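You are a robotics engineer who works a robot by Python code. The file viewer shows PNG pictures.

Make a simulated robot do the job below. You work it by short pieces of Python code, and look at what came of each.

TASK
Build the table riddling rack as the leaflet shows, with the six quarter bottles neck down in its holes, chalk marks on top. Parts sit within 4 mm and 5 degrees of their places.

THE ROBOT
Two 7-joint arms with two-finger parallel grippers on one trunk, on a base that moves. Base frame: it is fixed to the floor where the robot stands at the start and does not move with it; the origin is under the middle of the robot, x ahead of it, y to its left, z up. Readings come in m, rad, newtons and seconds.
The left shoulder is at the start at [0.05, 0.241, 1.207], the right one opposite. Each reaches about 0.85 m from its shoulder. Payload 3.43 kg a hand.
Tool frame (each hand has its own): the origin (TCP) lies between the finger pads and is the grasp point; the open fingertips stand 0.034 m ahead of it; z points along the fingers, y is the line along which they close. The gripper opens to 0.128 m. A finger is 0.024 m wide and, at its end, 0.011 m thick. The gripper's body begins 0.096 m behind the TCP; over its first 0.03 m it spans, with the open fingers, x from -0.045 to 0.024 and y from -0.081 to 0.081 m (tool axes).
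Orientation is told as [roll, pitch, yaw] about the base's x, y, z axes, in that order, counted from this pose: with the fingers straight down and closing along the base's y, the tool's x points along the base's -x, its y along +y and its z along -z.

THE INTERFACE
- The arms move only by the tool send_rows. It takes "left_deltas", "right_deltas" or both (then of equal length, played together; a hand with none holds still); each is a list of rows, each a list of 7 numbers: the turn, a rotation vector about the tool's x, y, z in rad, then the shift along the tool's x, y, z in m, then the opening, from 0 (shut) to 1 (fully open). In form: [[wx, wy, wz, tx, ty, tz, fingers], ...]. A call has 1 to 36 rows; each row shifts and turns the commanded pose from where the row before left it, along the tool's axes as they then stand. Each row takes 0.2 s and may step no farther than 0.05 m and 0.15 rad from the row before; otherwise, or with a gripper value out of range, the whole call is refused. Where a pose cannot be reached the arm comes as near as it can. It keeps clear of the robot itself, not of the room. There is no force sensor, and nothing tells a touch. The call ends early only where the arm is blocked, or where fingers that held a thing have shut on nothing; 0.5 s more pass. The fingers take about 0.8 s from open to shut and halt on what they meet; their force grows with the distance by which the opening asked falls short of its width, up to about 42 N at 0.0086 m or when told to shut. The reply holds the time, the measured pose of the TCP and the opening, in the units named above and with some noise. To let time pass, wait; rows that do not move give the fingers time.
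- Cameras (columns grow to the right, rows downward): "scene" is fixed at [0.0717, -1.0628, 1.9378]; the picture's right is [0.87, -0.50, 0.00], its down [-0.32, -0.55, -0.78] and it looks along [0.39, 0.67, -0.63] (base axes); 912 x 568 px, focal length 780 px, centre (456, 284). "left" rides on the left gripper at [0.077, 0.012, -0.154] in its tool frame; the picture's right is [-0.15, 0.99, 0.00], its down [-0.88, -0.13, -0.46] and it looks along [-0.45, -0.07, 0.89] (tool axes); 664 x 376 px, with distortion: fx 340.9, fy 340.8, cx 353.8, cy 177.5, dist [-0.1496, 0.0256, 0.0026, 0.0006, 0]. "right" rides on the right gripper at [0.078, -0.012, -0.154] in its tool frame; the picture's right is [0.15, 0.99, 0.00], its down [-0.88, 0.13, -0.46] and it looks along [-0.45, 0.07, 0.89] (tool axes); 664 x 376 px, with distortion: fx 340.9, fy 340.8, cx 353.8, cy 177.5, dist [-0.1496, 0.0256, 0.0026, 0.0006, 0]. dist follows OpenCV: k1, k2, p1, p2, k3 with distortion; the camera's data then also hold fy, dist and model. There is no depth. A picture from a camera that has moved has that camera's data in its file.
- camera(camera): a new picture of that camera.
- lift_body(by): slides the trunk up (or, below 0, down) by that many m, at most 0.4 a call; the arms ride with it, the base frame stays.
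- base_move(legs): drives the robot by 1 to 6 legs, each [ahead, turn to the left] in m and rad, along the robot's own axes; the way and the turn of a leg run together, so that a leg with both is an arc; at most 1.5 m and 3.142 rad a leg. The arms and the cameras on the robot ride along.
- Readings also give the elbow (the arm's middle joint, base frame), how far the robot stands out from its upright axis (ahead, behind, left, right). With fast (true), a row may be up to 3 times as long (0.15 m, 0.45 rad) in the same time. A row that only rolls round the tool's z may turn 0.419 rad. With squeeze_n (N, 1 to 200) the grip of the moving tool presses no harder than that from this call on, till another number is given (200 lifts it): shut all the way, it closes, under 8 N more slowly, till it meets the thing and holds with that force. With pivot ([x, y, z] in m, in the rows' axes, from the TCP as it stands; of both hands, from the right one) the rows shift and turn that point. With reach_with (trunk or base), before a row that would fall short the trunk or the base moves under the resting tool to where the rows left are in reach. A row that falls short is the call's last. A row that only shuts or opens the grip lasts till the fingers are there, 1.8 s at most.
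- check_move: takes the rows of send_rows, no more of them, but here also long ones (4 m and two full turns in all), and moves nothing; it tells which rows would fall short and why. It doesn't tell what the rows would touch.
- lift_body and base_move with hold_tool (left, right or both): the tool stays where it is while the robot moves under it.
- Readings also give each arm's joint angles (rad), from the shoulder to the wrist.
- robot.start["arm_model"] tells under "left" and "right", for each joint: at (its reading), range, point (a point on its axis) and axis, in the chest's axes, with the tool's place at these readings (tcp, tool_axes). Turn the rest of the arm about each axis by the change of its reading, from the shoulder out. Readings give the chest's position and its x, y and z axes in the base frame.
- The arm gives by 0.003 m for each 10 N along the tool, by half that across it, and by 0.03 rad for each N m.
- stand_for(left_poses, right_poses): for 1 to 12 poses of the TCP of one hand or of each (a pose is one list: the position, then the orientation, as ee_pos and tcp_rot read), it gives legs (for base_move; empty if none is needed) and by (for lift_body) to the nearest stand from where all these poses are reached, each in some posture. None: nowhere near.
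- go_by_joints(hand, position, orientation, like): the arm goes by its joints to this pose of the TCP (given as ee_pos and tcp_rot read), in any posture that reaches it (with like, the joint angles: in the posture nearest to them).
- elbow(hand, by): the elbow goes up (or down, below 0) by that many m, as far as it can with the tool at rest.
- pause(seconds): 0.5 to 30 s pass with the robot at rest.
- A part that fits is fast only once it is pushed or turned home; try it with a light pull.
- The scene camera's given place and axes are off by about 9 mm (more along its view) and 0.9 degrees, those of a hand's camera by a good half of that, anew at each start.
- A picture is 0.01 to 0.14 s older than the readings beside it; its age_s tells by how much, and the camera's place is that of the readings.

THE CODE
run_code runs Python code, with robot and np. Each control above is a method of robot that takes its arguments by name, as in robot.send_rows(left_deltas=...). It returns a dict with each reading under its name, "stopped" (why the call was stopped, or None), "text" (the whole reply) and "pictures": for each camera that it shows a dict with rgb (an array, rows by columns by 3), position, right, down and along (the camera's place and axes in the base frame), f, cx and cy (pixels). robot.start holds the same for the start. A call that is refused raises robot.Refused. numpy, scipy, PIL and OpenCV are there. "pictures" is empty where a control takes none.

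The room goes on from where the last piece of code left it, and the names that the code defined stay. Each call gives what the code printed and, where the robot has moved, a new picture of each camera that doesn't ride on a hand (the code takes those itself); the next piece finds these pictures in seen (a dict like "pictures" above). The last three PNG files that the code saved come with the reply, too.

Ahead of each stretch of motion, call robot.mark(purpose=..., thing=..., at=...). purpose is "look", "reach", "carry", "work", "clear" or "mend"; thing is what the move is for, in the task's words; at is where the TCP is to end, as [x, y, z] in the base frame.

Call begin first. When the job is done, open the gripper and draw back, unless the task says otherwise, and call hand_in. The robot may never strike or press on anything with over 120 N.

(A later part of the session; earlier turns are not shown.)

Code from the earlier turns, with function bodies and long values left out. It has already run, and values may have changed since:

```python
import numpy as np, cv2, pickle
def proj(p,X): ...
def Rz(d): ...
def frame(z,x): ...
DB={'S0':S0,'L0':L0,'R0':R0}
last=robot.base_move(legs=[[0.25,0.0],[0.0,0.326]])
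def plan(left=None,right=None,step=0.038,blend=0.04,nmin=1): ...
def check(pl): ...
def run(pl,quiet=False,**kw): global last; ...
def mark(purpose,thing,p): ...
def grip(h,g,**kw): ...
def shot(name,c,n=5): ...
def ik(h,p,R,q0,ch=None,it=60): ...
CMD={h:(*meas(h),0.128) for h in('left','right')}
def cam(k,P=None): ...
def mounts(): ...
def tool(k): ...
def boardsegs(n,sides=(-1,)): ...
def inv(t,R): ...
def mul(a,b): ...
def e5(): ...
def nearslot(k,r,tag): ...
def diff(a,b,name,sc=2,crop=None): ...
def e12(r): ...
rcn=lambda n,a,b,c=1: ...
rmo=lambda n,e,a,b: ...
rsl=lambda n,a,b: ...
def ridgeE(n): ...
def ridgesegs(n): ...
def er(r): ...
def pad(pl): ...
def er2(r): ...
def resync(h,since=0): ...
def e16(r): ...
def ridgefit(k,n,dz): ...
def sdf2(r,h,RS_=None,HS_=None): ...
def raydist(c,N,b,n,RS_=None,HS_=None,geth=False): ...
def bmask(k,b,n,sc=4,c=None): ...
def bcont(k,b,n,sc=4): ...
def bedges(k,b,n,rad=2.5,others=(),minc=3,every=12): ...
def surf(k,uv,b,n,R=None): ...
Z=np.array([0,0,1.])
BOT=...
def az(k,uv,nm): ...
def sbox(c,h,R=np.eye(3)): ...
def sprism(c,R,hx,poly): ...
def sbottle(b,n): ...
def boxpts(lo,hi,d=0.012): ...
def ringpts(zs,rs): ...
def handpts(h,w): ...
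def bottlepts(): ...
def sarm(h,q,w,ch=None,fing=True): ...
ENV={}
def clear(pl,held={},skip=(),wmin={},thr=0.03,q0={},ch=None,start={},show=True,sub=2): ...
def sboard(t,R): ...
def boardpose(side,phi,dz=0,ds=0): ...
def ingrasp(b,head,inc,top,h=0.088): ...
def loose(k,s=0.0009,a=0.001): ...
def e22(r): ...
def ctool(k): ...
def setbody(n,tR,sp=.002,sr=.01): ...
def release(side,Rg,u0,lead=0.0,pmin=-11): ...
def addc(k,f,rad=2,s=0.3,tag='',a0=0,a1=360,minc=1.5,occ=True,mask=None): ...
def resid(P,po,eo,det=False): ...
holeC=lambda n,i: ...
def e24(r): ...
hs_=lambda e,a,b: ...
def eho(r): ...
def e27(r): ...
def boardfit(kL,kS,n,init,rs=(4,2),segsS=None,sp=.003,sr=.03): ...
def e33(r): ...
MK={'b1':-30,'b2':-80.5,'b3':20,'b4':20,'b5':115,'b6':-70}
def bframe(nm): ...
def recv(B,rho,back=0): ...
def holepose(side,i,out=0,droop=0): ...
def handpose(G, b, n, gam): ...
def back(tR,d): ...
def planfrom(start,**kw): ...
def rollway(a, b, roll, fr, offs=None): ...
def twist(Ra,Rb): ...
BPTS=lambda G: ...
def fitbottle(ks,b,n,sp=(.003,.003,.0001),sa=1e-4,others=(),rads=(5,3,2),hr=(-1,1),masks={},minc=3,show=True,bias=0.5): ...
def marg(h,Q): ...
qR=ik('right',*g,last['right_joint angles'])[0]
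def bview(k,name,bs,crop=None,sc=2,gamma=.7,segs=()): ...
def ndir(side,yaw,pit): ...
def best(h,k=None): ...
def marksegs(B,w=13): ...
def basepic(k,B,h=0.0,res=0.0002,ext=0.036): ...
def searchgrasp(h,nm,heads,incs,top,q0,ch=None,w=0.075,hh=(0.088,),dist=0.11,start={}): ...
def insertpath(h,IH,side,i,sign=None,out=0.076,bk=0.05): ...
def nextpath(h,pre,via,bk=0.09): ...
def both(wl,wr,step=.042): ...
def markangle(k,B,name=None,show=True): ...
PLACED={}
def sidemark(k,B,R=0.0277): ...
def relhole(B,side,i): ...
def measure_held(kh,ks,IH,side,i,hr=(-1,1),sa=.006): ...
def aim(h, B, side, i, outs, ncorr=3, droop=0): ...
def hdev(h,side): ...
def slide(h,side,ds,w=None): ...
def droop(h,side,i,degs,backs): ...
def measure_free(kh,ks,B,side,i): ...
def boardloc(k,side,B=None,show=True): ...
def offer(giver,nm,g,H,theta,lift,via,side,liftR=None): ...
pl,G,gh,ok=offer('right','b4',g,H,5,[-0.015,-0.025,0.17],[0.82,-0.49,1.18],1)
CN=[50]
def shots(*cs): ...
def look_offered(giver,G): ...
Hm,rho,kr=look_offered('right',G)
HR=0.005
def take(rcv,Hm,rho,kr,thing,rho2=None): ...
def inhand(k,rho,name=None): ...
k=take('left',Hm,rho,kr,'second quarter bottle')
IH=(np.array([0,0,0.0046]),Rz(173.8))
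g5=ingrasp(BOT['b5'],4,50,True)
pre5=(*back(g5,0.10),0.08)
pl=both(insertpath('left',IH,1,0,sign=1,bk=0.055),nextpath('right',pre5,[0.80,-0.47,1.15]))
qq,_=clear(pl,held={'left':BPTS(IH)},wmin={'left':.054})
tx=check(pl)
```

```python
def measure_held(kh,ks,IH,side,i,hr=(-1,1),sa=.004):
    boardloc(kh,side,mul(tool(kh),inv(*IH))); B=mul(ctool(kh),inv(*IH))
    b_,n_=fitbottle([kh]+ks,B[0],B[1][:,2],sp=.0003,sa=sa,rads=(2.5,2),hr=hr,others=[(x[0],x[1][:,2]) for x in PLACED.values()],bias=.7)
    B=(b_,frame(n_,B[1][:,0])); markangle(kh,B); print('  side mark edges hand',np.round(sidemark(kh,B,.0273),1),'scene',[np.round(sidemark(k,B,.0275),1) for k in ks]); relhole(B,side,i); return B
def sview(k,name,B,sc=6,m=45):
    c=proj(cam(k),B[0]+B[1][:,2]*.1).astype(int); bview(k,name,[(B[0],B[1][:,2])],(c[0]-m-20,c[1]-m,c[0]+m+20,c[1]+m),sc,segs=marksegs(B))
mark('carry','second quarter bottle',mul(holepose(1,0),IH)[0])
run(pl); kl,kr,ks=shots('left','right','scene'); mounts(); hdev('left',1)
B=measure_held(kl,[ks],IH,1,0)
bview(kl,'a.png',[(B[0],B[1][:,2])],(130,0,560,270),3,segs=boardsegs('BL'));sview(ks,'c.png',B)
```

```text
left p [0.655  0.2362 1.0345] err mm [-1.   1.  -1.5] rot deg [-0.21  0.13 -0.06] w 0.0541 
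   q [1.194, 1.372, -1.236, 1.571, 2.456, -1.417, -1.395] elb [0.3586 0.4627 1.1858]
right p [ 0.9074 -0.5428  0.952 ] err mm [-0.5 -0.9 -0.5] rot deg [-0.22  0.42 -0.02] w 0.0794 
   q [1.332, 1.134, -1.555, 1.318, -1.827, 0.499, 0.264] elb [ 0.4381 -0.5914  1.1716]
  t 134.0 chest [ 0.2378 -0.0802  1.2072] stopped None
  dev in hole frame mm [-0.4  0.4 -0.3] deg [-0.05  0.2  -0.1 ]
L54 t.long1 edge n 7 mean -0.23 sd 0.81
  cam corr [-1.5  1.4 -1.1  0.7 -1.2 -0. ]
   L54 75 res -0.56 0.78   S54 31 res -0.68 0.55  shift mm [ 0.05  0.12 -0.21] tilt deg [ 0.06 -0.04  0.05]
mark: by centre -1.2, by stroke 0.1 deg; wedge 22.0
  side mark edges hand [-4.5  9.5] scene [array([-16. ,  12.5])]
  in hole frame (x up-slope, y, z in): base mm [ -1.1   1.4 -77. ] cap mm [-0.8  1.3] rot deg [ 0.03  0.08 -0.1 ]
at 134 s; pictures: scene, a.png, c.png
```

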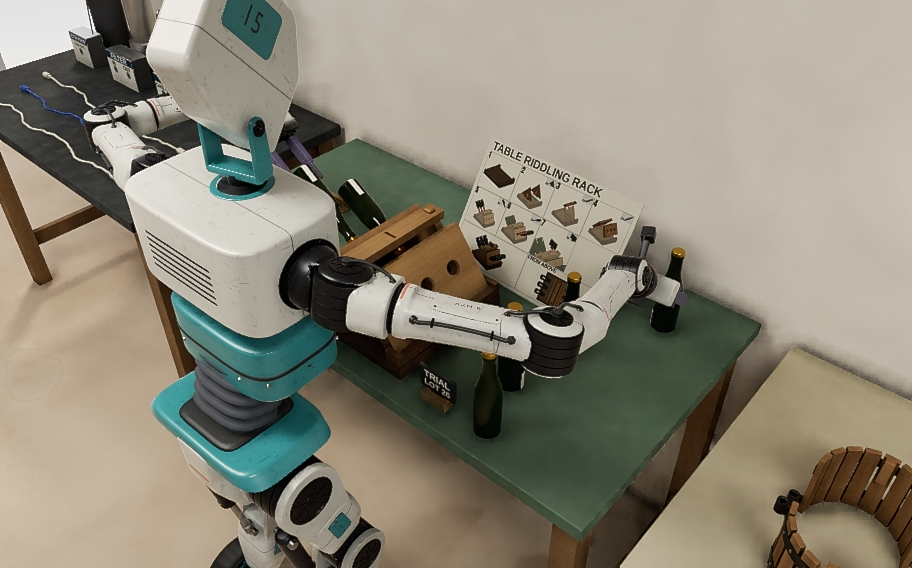

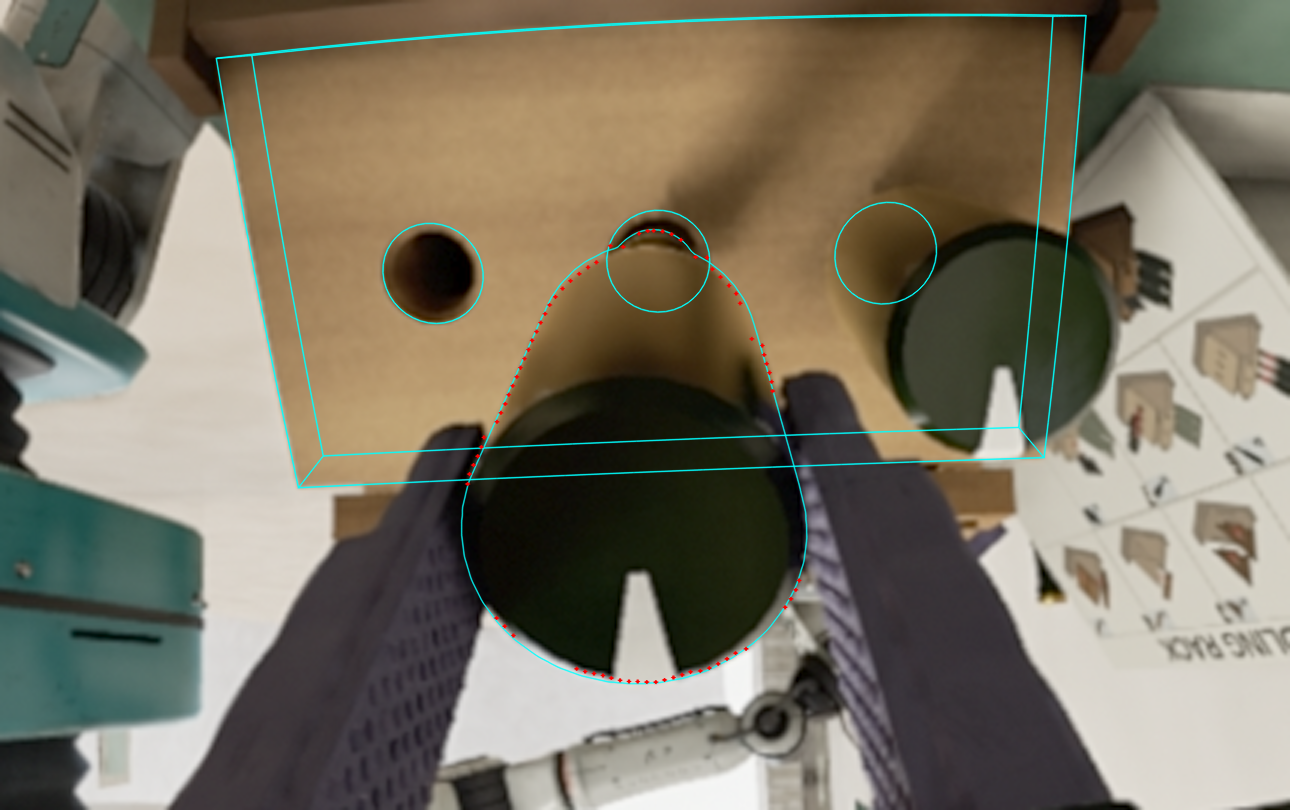

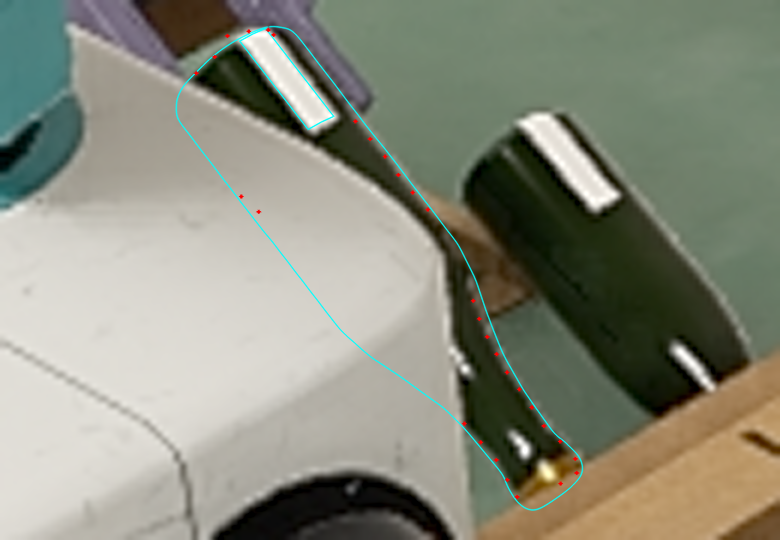

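```python
def insert(h,B,side,i,IH,thing):
    d0=hdev(h,side)
    mark('carry',thing,mul(holepose(side,i),IH)[0])
    run({h:aim(h,B,side,i,(.074,.070,.066,.062,.058,.054,.050),2)},quiet=True); d=hdev(h,side)
    assert d[2]-d0[2]>-0.0035 and np.abs(d[:2]-d0[:2]).max()<0.004
    p0=CMD[h]; sq=slide(h,side,(.004,.012,.022,.032,.041,.047,.051,.0535,.054))
    CMD[h]=sq[-1]; sq+=droop(h,side,i,(.7,1.8,2.7,3.0),(.001,.002,.002,.002)); CMD[h]=p0
    run({h:sq},quiet=True); hdev(h,side)
    kh,ks=shots(h,'scene'); return measure_held(kh,[ks],IH,side,i,hr=(-1,.14))
IH=mul((np.zeros(3),Rz(0.6)),IH); B=(B[0],B[1]@Rz(-0.6))
B=insert('left',B,1,0,IH,'second quarter bottle')
diff('S54','S%d'%CN[0],'c.png',3,(305,140,530,390))
```

```text
dev in hole frame mm [-0.4  0.4 -0.3] deg [-0.05  0.2  -0.1 ]
  dev in hole frame mm [-0.4  0.9 -0.4] deg [-0.16  0.13 -0.11]
  dev in hole frame mm [ 0.4  1.1 -2.6] deg [-0.22 -0.16  0.03]
L55 t.long0 edge n 16 mean 0.03 sd 0.84
  cam corr [-0.5 -0.1  0.  -0.1 -0.4 -0.5]
   L55 64 res -0.82 0.86   S55 9 res -0.96 0.79  shift mm [ 0.04  0.03 -0.12] tilt deg [-0.01 -0.04  0.07]
mark: by centre -0.6, by stroke 0.7 deg; wedge 22.0
  side mark edges hand [-3.7 10.2] scene [array([-16.5,  14.5])]
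  in hole frame (x up-slope, y, z in): base mm [-6.2 -0.   1. ] cap mm [3.4 0.7] rot deg [-0.21  2.76  0.11]
at 139 s; pictures: scene, c.png
```

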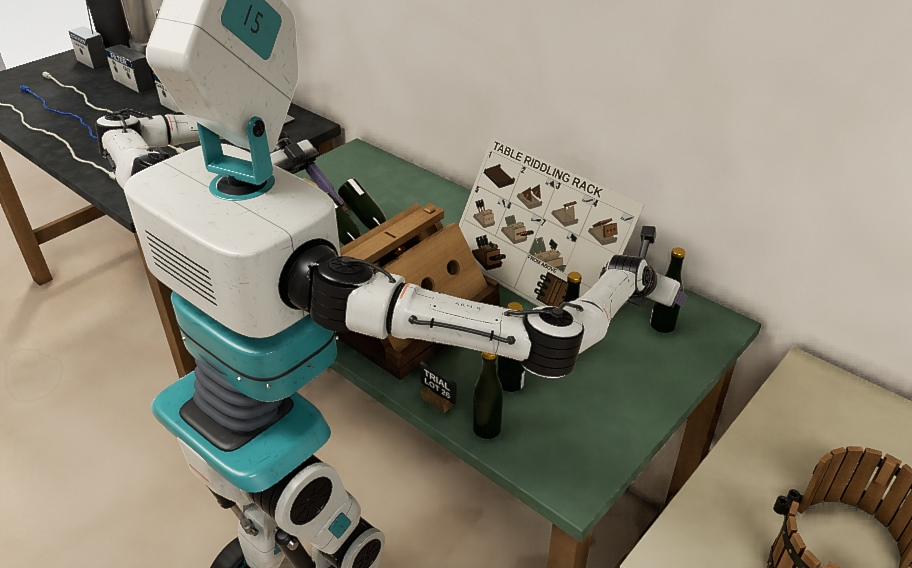

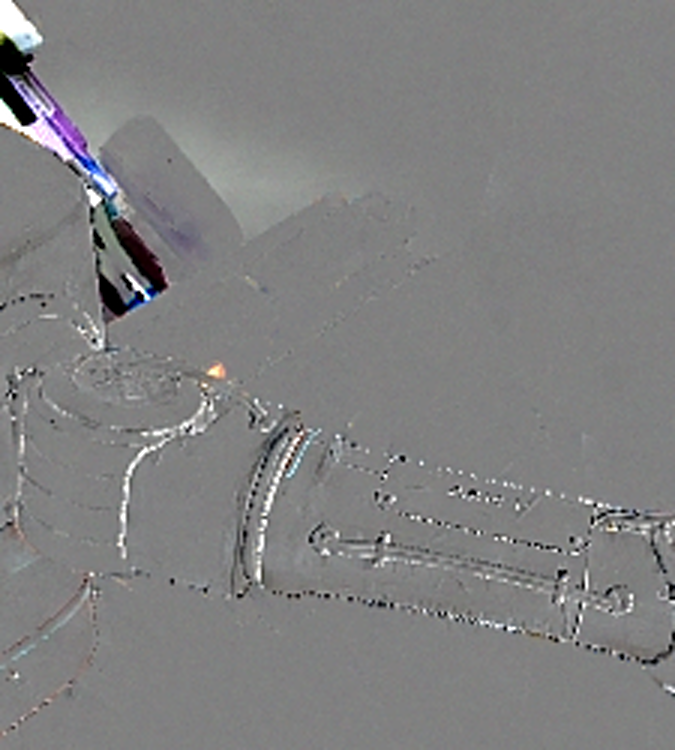

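```python
import inspect
kl,kr,ks=shots('left','right','scene')
print(kl,kr,ks)
b_,n_=fitbottle([kr,ks],BOT['b5'],Z,sp=.002,sa=.0005,rads=(4,2.5))
print(b_,n_,BOT['b5'])
a_,d_=markangle(kr,(b_,Rz(MK['b5'])));print(a_,d_)
bview(kr,'a.png',[(b_,n_)],sc=1.6)
bview(kl,'b.png',[(B[0],B[1][:,2])],sc=1.6)
bview(ks,'c.png',[(b_,n_)],sc=1.6)
```

```text
L56 R56 S56
   R56 118 res -0.93 0.74   S56 61 res -0.34 0.64  shift mm [ 2.98  1.02 -2.45] tilt deg [ 0. -0.  0.]
[ 0.9873 -0.5355  0.7978] [-0. -0.  1.] [ 0.9843 -0.5365  0.8003]
code68:11: RuntimeWarning: invalid value encountered in scalar divide
  w=np.clip(-sg_*dd,0,None)*(abs(g_-sg_*hw)<.002); w=np.clip(w-.35*w.max(),0,None); e.append((w*g_).sum()/w.sum())
mark: by centre nan, by stroke nan deg; wedge nan
nan nan
at 139 s; pictures: a.png, b.png, c.png
```

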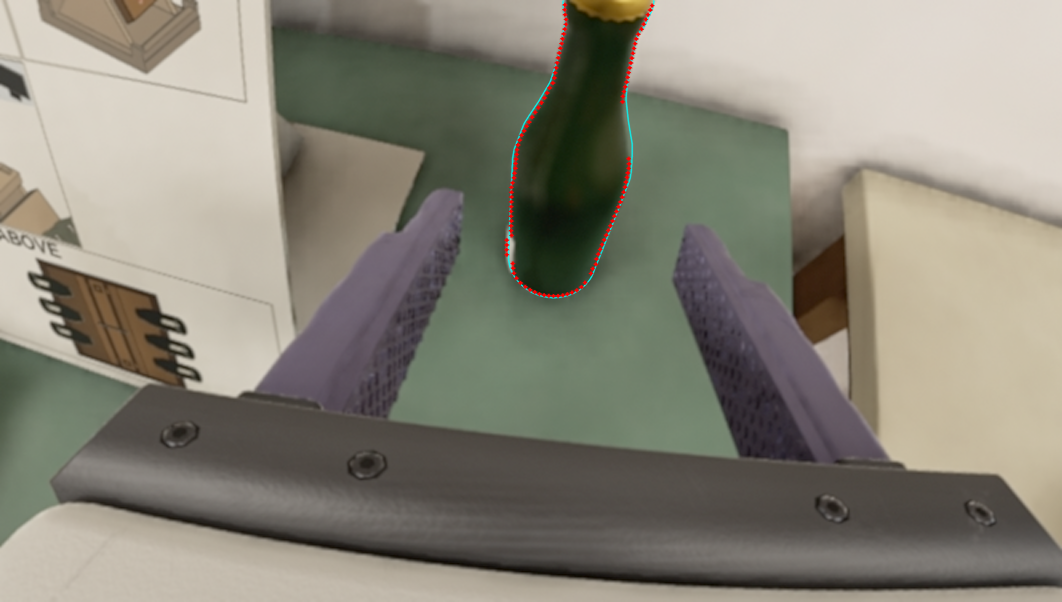

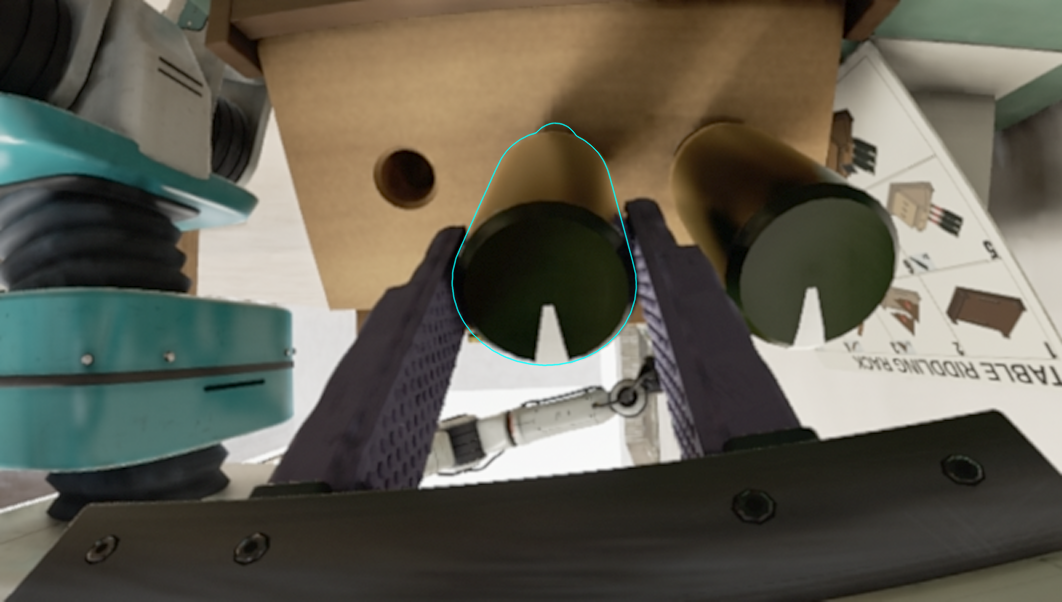

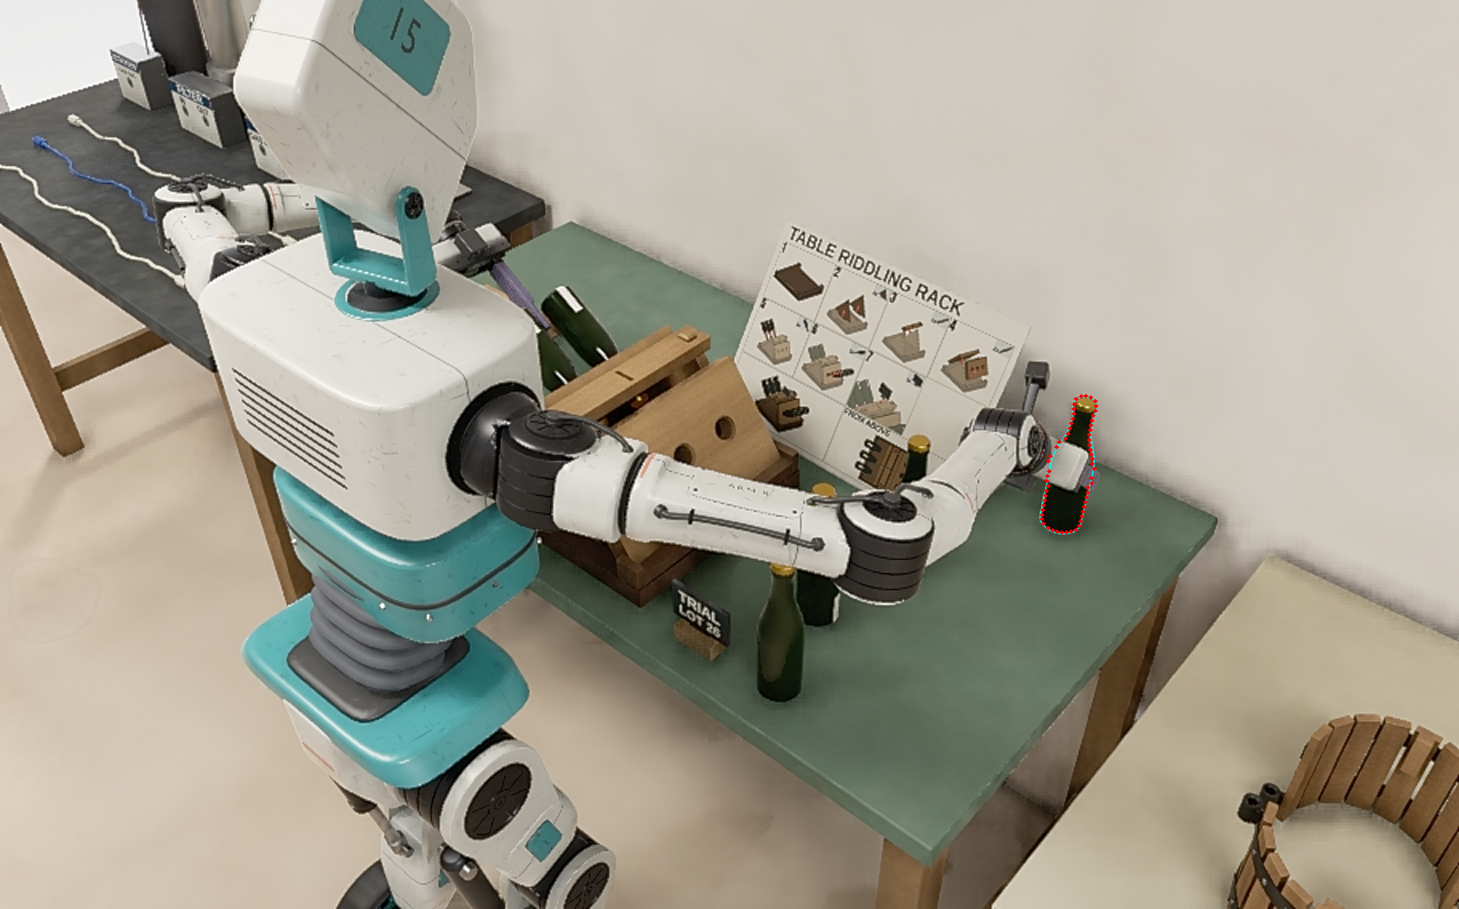

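```python
b_,n_=fitbottle([kr,ks],BOT['b5'],Z,rads=(4,2.5),bias=.7)
print(b_)
def azprofile(k,b,R=.0275):
    a=np.radians(np.arange(-180,180,1.)); hs=np.arange(.010,.038,.002); A,Hh=np.meshgrid(a,hs)
    X=b+np.c_[R*np.cos(A).ravel(),R*np.sin(A).ravel(),Hh.ravel()]; uv=proj(cam(k),X).reshape(*A.shape,2).astype(np.float32)
    pr=cv2.remap(DB[k]['rgb'],uv[...,0]-.5,uv[...,1]-.5,cv2.INTER_CUBIC).astype(float)[...,2].mean(0)
    return np.degrees(a),pr
a,pr=azprofile(kr,b_)
print([(int(x),int(y)) for x,y in zip(a,pr) if 90<=x<=135 and x%3<1])
print(cam(kr).keys())
g5=ingrasp(b_,4,50,True)
for mk in(105,110,115):
    G=mul(inv(b_,Rz(mk)),g5); H=handpose(G,(.70,0.0,1.18),ndir(1,15,28),30)
    print(mk,'mark from top',np.degrees(np.arctan2(*(frame(H[1][:,2],Z).T@H[1])[1::-1,0])))
```

```text
R56 109 res -0.99 0.82   S56 61 res -0.37 0.61  shift mm [ 2.25  1.03 -0.01] tilt deg [ 0. -0.  0.]
[ 0.9866 -0.5355  0.8003]
[(90, 100), (93, 112), (96, 121), (99, 127), (102, 134), (105, 140), (108, 144), (111, 147), (114, 147), (117, 147), (123, 126), (126, 92), (129, 53), (132, 25), (135, 18)]
dict_keys(['rgb', 'f', 'cx', 'cy', 'fy', 'dist', 'position', 'right', 'down', 'along', 'R'])
105 mark from top -49.00000000000003
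110 mark from top -44.00000000000002
115 mark from top -39.00000000000002
at 139 s; pictures: none, as the robot has not moved
```

```python
BOT['b5']=np.array([b_[0],b_[1],0.8003]); MK['b5']=113.5
g5=ingrasp(BOT['b5'],4,50,True)
lb=back(CMD['left'],0.075)
mark('clear','quarter bottle',lb[0]); grip('left',0.064,quiet=True)
pl=plan(left=[(*lb,0.064)],right=[(*g5,0.075)],step=0.022)
clear(pl,skip=['b5']); tx=check(pl); print(tx); assert 'every row' in tx
mark('reach','quarter bottle',g5[0]); run(pl,quiet=True)
kl,kr,ks=shots('left','right','scene')
Bf=measure_free(kl,[ks],B,1,0)
bview(kl,'a.png',[(Bf[0],Bf[1][:,2])],sc=1.6,segs=marksegs(Bf))
b_,n_=fitbottle([kr],BOT['b5'],Z,rads=(4,2.5),bias=.7); lp,lR=tool(kr); print((b_+[0,0,.088]-lp)@lR)
bview(kr,'b.png',[(b_,n_)],sc=1.6)
```

```text
left maxerr 0.0001 q [ 1.13  1.36 -1.21  1.53  2.5  -1.41 -1.47] margins [1.84 1.21 1.31 0.85 0.37 0.59 1.53] elb [0.361 0.461 1.177]
right maxerr 0.0001 q [ 1.21  0.74 -1.43  0.68 -1.43  0.44 -0.28] margins [1.64 1.14 1.01 0.65 1.04 1.52 2.72] elb [ 0.519 -0.513  1.123]
  clear: l.fing-p6 7mm@0.5 | rows 8
every row is in reach
L57 t.long1 edge n 8 mean 0.45 sd 0.73
  cam corr [ 0.7  0.7 -0.1  0.5 -0.5  1.1]
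   L57 73 res -0.54 0.77   S57 12 res -0.34 1.34  shift mm [-0.45  0.75 -0.52] tilt deg [-0.32 -0.11  0.19]
mark: by centre 0.1, by stroke 0.7 deg; wedge 22.7
  side mark edges (np.float64(-7.75), np.float64(12.25))
  in hole frame (x up-slope, y, z in): base mm [-7.   0.4  0.7] cap mm [3.7 0.4] rot deg [0.04 3.07 1.18]
   R57 115 res -0.95 0.9  shift mm [-0.57  0.58 -0.02] tilt deg [ 0. -0.  0.]
[-0.0014 -0.0002  0.0002]
at 142 s; pictures: scene, a.png, b.png
```

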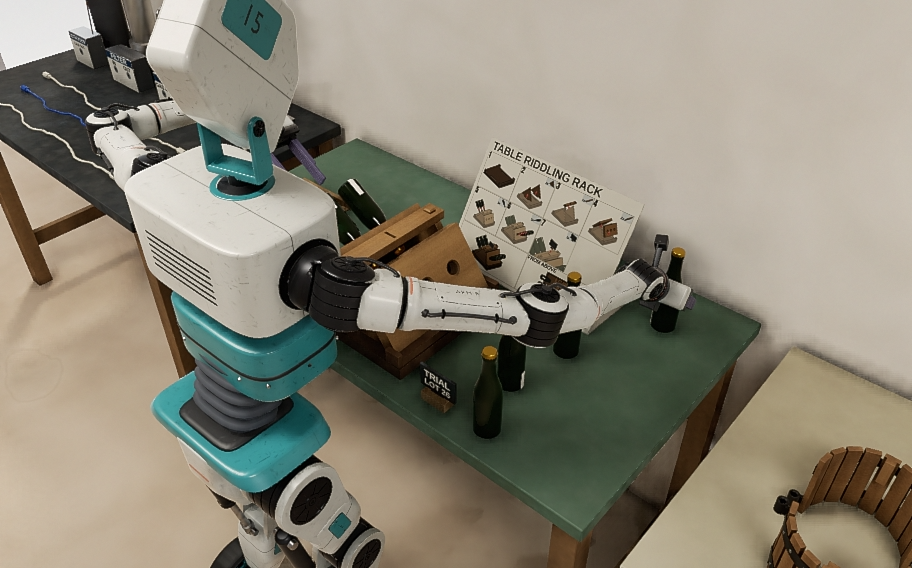

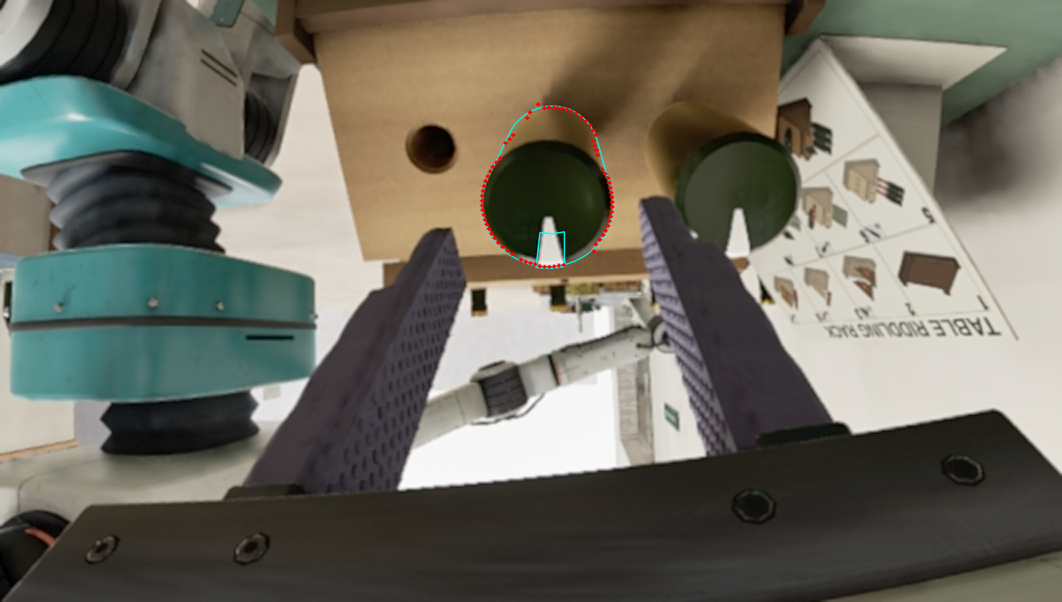

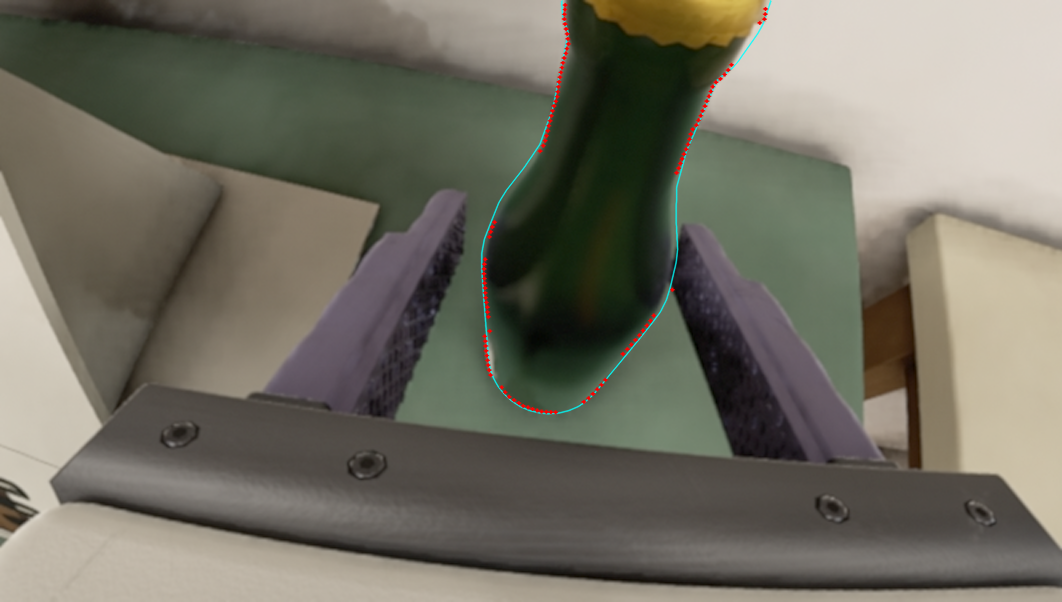

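```python
PLACED['b4']=Bf; ENV['p4']=sbottle(Bf[0],Bf[1][:,2])
BOT['b5']=np.array([b_[0],b_[1],0.8003])
grip('right',0.0,quiet=True); print(last['right_grip_width'])
nm='b5'; g=g5
G=mul(inv(*bframe(nm)),g); H=handpose(G,(.70,0.0,1.18),ndir(1,15,28),30)
pl,G,gh,ok=offer('right',nm,g,H,50,np.array([-0.03,-0.005,0.17]),np.array([0.82,-0.49,1.18]),1)
print(ok,len(pl['left']))
```

```text
0.0546
theta now 174 twist -132
left maxerr 0.0002 q [ 1.65  1.21 -1.26  1.93  2.33 -1.    1.63] margins [1.32 1.17 1.31 0.58 0.33 0.55 1.37] elb [0.408 0.446 1.223]
right maxerr 0.0001 q [ 1.46  0.86 -1.44  1.86 -0.78  0.55  1.77] margins [1.18 1.15 1.06 0.65 1.21 0.53 1.23] elb [ 0.509 -0.54   1.185]
  clear: r.held-table 4mm@0.5 | rows 23
every row is in reach
True 23
at 144 s; pictures: scene
```

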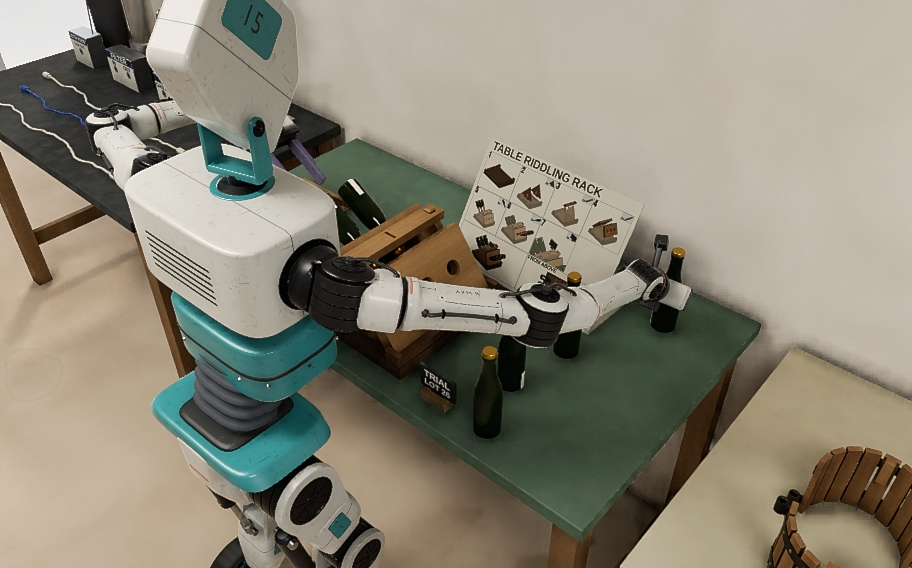

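```python
ENV.pop(nm); BOT.pop(nm)
mark('carry','quarter bottle',gh[0]); run(pl)
Hm,rho,kr=look_offered('right',G)
```

```text
left p [0.6797 0.0685 1.2171] err mm [-2.   0.3 -0.5] rot deg [-0.16 -0.01  0.01] w 0.0791 
   q [1.632, 1.218, -1.244, 1.943, 2.334, -0.995, 1.63] elb [0.4065 0.4474 1.2216]
right p [ 0.7212 -0.0722  1.1392] err mm [1.5 2.5 1.2] rot deg [-0.07  0.26 -0.16] w 0.0546 
   q [1.452, 0.853, -1.422, 1.854, -0.792, 0.555, 1.784] elb [ 0.5124 -0.5387  1.1865]
  t 148.7 chest [ 0.2377 -0.0794  1.2076] stopped None
   L58 43 res -0.45 1.22   S58 52 res -0.39 0.76   R58 99 res -0.05 1.11  shift mm [-0.32  0.01 -0.38] tilt deg [-0.4  -0.09 -0.02]
   L58 51 res -0.3 0.72  shift mm [-1.75  0.03 -1.29] tilt deg [ 0.  0. -0.]
mark: by centre -38.3, by stroke -42.8 deg; wedge 23.0
mark from top -38 rho 88 bottle in tool [-0.0008 -0.0027  0.0784] [ 0.0073 -0.0007  1.    ]
at 149 s; pictures: scene, a.png
```

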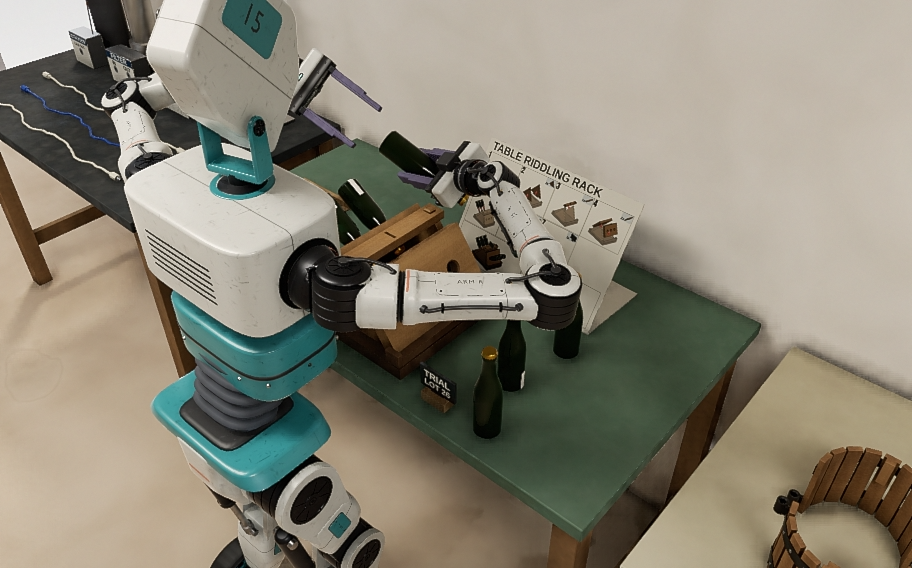

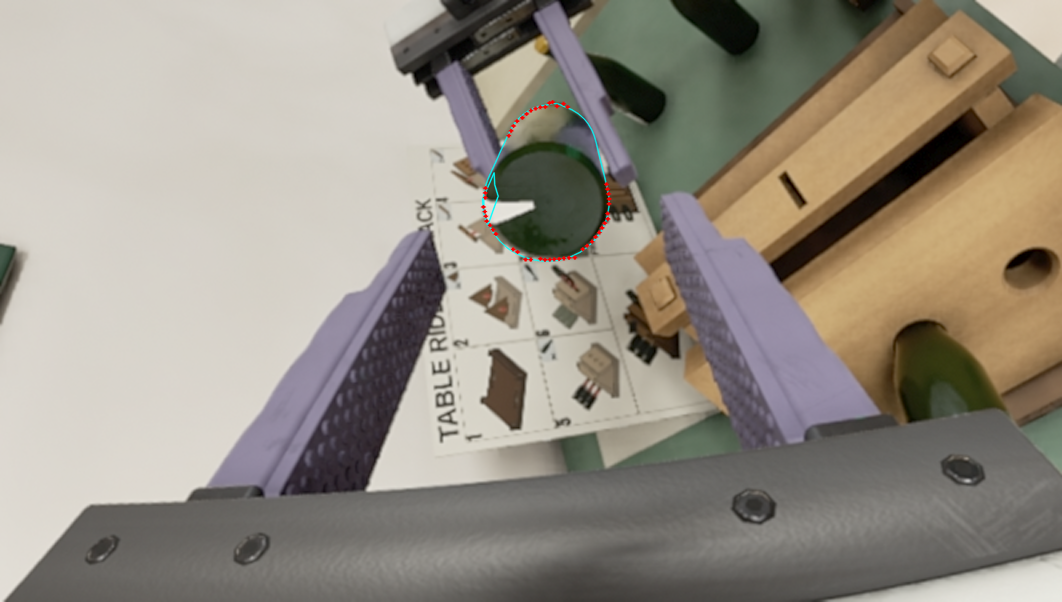

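```python
k=take('left',Hm,rho,kr,'quarter bottle')
IH=inhand(k,rho,'a.png'); print(IH)
```

```text
left maxerr 0.0001 q [ 1.6   1.03 -1.34  1.95  2.17 -0.81  1.74] margins [1.33 1.36 1.23 0.56 0.54 1.02 1.27] elb [0.458 0.42  1.217]
  clear: l.fing-other 19mm@6 | rows 6
   L59 72 res -0.87 0.67  shift mm [ 1.62 -0.27  0.61] tilt deg [ 0.02  0.02 -0.02]
in tool [-0.     -0.0004 -0.0041] [-0.0016  0.0026  1.    ]
left p [ 0.7032 -0.0017  1.1783] err mm [ 0.9  1.2 -0.9] rot deg [-0.17 -0.06 -0.03] w 0.0544 
   q [1.62, 1.042, -1.363, 1.955, 2.187, -0.798, 1.719] elb [0.4551 0.4225 1.2194]
  t 151.5 chest [ 0.239  -0.0807  1.2062] stopped None
   L60 68 res -1.0 1.09  shift mm [-0.43 -0.72 -0.78] tilt deg [ 0.06 -0.03  0.09]
mark: by centre -1.7, by stroke -7.3 deg; wedge 22.9
tool in bottle [ 0.0007 -0.0002  0.0041] axis in tool [-0.0019 -0.0005  1.    ] rho 89.7
(array([ 0.0007, -0.0002,  0.0041]), array([[ 0.0048, -1.    , -0.0005],
       [ 1.    ,  0.0048,  0.0019],
       [-0.0019, -0.0005,  1.    ]]))
at 152 s; pictures: scene, b.png, a.png
```

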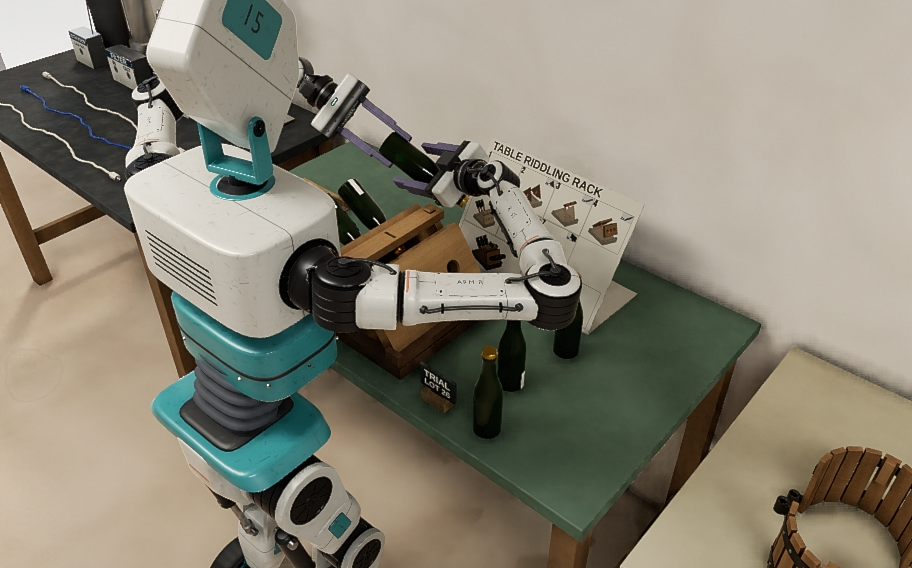

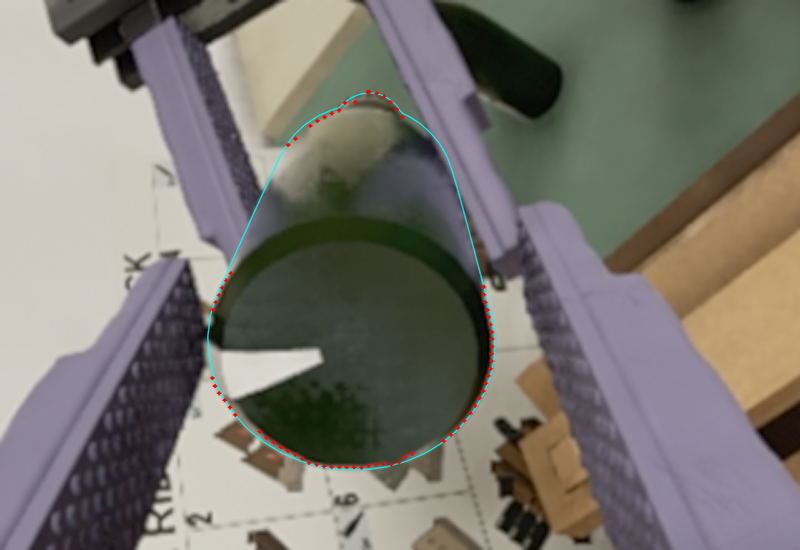

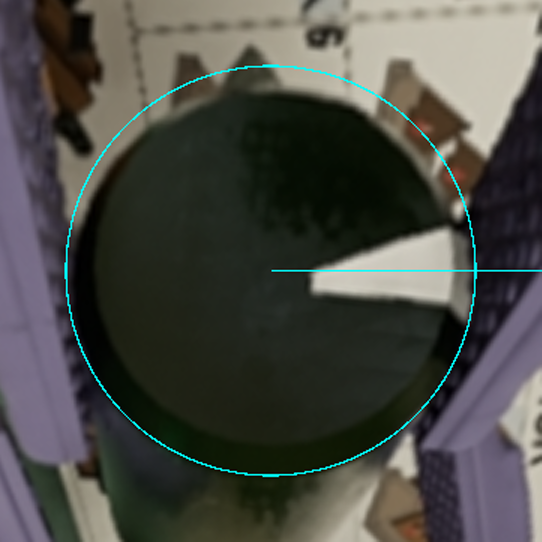

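```python
IH=(np.array([0,0,IH[0][2]]),IH[1])
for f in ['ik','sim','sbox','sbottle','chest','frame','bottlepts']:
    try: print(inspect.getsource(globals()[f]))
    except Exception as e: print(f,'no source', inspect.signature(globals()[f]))
print([ (j['range']) for j in robot.start['arm_model']['right']['joints']] if 'joints' in robot.start['arm_model']['right'] else robot.start['arm_model']['right'])
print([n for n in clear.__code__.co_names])
for i in(1,0,-1): print(holepose(-1,i))
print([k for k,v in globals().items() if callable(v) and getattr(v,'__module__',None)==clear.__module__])
```

```text
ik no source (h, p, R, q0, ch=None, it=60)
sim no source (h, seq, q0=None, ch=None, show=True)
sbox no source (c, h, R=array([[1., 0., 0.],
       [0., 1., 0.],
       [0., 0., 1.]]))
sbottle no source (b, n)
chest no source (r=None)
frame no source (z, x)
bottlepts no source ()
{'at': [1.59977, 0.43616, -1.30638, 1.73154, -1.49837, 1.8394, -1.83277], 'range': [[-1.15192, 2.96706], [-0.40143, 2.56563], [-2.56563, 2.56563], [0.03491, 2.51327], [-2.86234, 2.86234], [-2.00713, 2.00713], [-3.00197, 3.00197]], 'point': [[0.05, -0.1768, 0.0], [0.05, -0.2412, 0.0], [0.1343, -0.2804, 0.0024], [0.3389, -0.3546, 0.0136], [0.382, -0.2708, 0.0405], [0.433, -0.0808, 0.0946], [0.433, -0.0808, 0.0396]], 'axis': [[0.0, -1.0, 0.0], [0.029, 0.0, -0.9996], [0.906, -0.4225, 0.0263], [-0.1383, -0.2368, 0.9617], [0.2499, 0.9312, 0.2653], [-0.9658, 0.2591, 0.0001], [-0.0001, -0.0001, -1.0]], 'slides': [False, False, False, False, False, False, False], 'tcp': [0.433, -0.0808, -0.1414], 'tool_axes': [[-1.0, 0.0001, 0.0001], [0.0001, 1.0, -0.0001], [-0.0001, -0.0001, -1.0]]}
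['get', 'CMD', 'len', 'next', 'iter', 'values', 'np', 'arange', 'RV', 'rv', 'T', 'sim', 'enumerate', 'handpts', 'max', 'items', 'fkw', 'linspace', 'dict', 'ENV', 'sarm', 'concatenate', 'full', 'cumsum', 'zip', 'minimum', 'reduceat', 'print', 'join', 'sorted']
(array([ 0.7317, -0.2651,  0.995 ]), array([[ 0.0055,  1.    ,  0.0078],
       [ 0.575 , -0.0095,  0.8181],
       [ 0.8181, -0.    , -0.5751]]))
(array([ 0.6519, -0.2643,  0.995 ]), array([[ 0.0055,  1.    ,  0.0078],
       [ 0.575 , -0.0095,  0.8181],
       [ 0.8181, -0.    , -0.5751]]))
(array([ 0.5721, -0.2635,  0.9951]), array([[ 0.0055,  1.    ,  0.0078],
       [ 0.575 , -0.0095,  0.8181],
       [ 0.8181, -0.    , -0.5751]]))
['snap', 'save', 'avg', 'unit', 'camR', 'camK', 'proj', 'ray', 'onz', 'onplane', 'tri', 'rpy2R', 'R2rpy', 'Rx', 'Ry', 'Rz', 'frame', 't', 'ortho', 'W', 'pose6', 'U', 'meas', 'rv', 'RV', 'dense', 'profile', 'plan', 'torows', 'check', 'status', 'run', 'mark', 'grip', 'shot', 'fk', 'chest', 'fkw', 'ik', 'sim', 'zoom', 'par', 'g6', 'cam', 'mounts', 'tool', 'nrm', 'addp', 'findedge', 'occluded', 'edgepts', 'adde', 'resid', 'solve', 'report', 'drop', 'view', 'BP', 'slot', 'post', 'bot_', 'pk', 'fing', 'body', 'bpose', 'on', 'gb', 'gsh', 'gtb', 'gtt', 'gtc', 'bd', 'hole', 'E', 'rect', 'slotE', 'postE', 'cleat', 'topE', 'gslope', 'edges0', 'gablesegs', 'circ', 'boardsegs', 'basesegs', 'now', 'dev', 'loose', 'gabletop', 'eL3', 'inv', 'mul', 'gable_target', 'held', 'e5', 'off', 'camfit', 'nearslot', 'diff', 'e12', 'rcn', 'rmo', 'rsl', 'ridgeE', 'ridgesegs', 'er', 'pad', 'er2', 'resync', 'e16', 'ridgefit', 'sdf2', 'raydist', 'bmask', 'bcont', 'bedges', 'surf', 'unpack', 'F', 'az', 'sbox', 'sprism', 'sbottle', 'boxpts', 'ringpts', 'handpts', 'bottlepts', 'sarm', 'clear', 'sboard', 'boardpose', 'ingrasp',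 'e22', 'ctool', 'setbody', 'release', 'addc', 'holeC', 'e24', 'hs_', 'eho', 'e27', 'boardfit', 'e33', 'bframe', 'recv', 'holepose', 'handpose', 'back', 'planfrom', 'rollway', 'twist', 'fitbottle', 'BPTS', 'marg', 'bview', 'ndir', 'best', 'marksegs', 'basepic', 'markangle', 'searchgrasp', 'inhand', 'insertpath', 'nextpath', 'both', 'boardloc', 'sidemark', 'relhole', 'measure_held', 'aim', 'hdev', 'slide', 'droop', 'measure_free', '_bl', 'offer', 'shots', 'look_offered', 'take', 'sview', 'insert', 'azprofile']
at 152 s; pictures: none, as the robot has not moved
```

```python
import time
RNG={h:np.array(robot.start['arm_model'][h]['range']) for h in('left','right')}
print(RNG['left'])
def mg(h,q): return np.minimum(q-RNG[h][:,0],RNG[h][:,1]-q)
def mik(h,p,R,seeds,ch=None):
    out=[]
    for s in seeds:
        q,e=ik(h,p,R,np.array(s,float),ch); out.append((e,q))
    ok=[x for x in out if x[0]<.002]
    return (max(ok,key=lambda x:mg(h,x[1]).min()) if ok else min(out,key=lambda x:x[0]))
SEED=[[1.2,.74,-1.43,1.2,-1.43,.44,j7] for j7 in(-2,0,2)]+[[0.4,.6,-.8,1.8,-1.0,.5,j7] for j7 in(-2,0,2)]
def worst(res):
    if not res: return 'clear'
    ks_=sorted(res,key=lambda k:res[k][0])[:2]; return ' '.join('%s-%s %d'%(k[1],k[2],res[k][0]*1e3) for k in ks_)
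t0=time.time()
for i in(1,0,-1):
  for top,inc,h_ in((True,90,.06),(True,80,.05),(False,70,.06)):
    for phi in(0,30,60,90):
        g_=ingrasp(np.zeros(3),90+phi,inc,top,h_); G_=g_
        a=mul(holepose(-1,i,.076),G_); b=mul(holepose(-1,i,0),G_)
        e,q=mik('right',*a,SEED)
        _,res=clear({'right':[((a[0]+b[0])/2,a[1],.066),(*b,.066)]},skip=['other','b1','b2'],q0={'right':q},start={'right':(*a,.066)},show=False,sub=1,thr=.04)
        print(i,top,inc,h_,'phi',phi,'err %.3f'%e,q.round(2),'m %.2f'%mg('right',q).min(),worst(res))
print(time.time()-t0)
```

```text
[[-1.1519  2.9671]
 [-0.4014  2.5656]
 [-2.5656  2.5656]
 [ 0.0349  2.5133]
 [-2.8623  2.8623]
 [-2.0071  2.0071]
 [-3.002   3.002 ]]
1 True 90 0.06 phi 0 err 0.000 [-0.2   0.38 -0.39  2.28 -0.81 -0.68  1.94] m 0.23 fore-chest -13 cam-BR -11
1 True 90 0.06 phi 30 err 0.000 [ 1.36  1.11 -1.5   2.33  0.7  -1.18  2.26] m 0.18 cam-BR 39
1 True 90 0.06 phi 60 err 0.000 [ 1.85  0.45 -2.    2.   -2.03  1.74 -0.18] m 0.27 cam-ridge -1 cam-BR 21
1 True 90 0.06 phi 90 err 0.000 [ 1.81  0.31 -1.94  1.49 -1.58  1.86 -0.45] m 0.15 cam-ridge 16 cam-tenon1 26
1 True 80 0.05 phi 0 err 0.000 [ 0.57  0.84 -1.36  2.21 -0.95 -1.5   2.61] m 0.31 cam-BR -15 wrist-BR 5
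1 True 80 0.05 phi 30 err 0.000 [ 0.29  0.3  -0.76  2.23 -0.77 -1.7   1.81] m 0.28 cam-BR -15 cam-ridge 0
1 True 80 0.05 phi 60 err 0.000 [ 1.89  0.32 -2.1   1.94 -1.99  1.82 -0.1 ] m 0.18 cam-ridge -9 cam-BR 3
1 True 80 0.05 phi 90 err 0.000 [ 1.86  0.19 -2.08  1.43 -1.54  1.9  -0.45] m 0.11 cam-ridge -7 upper-chest 15
1 False 70 0.06 phi 0 err 0.000 [ 0.36  0.63 -1.16  2.06 -1.19 -1.5  -0.61] m 0.46 fore-BR -44 fore-slate -16
1 False 70 0.06 phi 30 err 0.000 [ 0.5   0.36 -1.05  2.08 -0.84 -1.91 -1.11] m 0.10 fore-BR -24 fore-ridge -22
1 False 70 0.06 phi 60 err 0.000 [ 0.34 -0.34 -0.46  1.81 -1.3  -1.8  -1.75] m 0.06 upper-chest -65 fore-chest -13
1 False 70 0.06 phi 90 err 0.000 [ 1.91 -0.03 -2.33  1.32  1.74 -1.84 -0.45] m 0.16 upper-chest -7 body-BR 6
0 True 90 0.06 phi 0 err 0.000 [-0.67 -0.27 -0.1   2.46  0.31 -0.25  0.38] m 0.05 upper-chest -87 fore-chest -82
0 True 90 0.06 phi 30 err 0.030 [ 0.77  1.06 -0.86  2.49  0.71 -1.44  2.09] m 0.02 wrist-chest 1 cam-chest 14
0 True 90 0.06 phi 60 err 0.000 [ 1.88  0.44 -1.99  2.27 -1.95  1.85  0.06] m 0.16 cam-ridge -1 cam-tenon-1 2
0 True 90 0.06 phi 90 err 0.000 [ 1.86  0.39 -1.93  1.83 -1.48  1.87 -0.19] m 0.14 cam-ridge 16 upper-chest 34
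0 True 80 0.05 phi 0 err 0.000 [-0.68 -0.33 -0.16  2.38 -1.11 -0.04  1.71] m 0.07 fore-chest -74 upper-chest -39
0 True 80 0.05 phi 30 err 0.000 [ 0.03  0.25 -0.81  2.45 -1.01 -1.69  1.71] m 0.07 fore-chest -42 cam-BR -8
0 True 80 0.05 phi 60 err 0.000 [ 1.93  0.29 -2.1   2.2  -1.86  1.9   0.16] m 0.11 cam-ridge -9 cam-tenon-1 0
0 True 80 0.05 phi 90 err 0.000 [ 1.91  0.27 -2.05  1.78 -1.45  1.92 -0.18] m 0.09 cam-ridge -7 upper-chest 21
0 False 70 0.06 phi 0 err 0.000 [ 0.15  0.66 -1.19  2.22 -1.39 -1.57 -0.66] m 0.29 fore-chest -17 body-BR -12
0 False 70 0.06 phi 30 err 0.000 [ 0.19  0.29 -1.01  2.28 -1.16 -1.88 -1.27] m 0.13 fore-chest -21 wrist-BR -13
0 False 70 0.06 phi 60 err 0.000 [ 0.11 -0.35 -0.6   2.06 -1.45 -1.83 -1.82] m 0.05 upper-chest -97 fore-chest -62
0 False 70 0.06 phi 90 err 0.000 [ 1.96  0.05 -2.25  1.67  1.81 -1.87 -0.17] m 0.14 upper-chest 0 body-BR 6
-1 True 90 0.06 phi 0 err 0.015 [-1.   -0.09 -0.2   2.49  0.41  0.13  0.33] m 0.02 fore-chest -80 wrist-chest -77
-1 True 90 0.06 phi 30 err 0.095 [ 0.45  0.62 -0.32  2.49 -2.4   1.95 -1.41] m 0.02 wrist-chest -78 cam-chest -65
-1 True 90 0.06 phi 60 err 0.000 [ 1.88  0.34 -1.96  2.49 -1.8   1.93  0.38] m 0.03 cam-ridge 5 cam-tenon-1 10
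-1 True 90 0.06 phi 90 err 0.000 [ 1.88  0.42 -1.9   2.11 -1.38  1.87  0.07] m 0.14 cam-tenon-1 9 cam-ridge 16
-1 True 80 0.05 phi 0 err 0.000 [-1.01 -0.17 -0.27  2.48  0.48  0.26  0.16] m 0.04 fore-chest -93 wrist-chest -75
-1 True 80 0.05 phi 30 err 0.021 [-0.42  0.06 -0.87  2.49 -1.45 -1.41  1.73] m 0.02 fore-chest -105 wrist-chest -61
-1 True 80 0.05 phi 60 err 0.000 [ 1.97  0.17 -2.08  2.41 -1.67  1.92  0.48] m 0.09 cam-ridge -6 cam-tenon-1 2
-1 True 80 0.05 phi 90 err 0.000 [ 1.92  0.29 -2.01  2.06 -1.33  1.91  0.1 ] m 0.09 cam-ridge -7 cam-tenon-1 -1
-1 False 70 0.06 phi 0 err 0.000 [-0.08  0.67 -1.24  2.32 -1.65 -1.61 -0.68] m 0.19 fore-chest -72 wrist-chest -63
-1 False 70 0.06 phi 30 err 0.000 [ 0.04  0.32 -1.2   2.42 -1.41 -1.97 -1.29] m 0.04 fore-chest -67 wrist-chest -52
-1 False 70 0.06 phi 60 err 0.000 [-0.18 -0.37 -0.78  2.27 -1.65 -1.79 -1.82] m 0.03 fore-chest -107 upper-chest -102
-1 False 70 0.06 phi 90 err 0.000 [ 1.96  0.08 -2.16  1.95  1.89 -1.89  0.11] m 0.12 upper-chest 1 body-BR 6
4.768239974975586
at 152 s; pictures: none, as the robot has not moved
```

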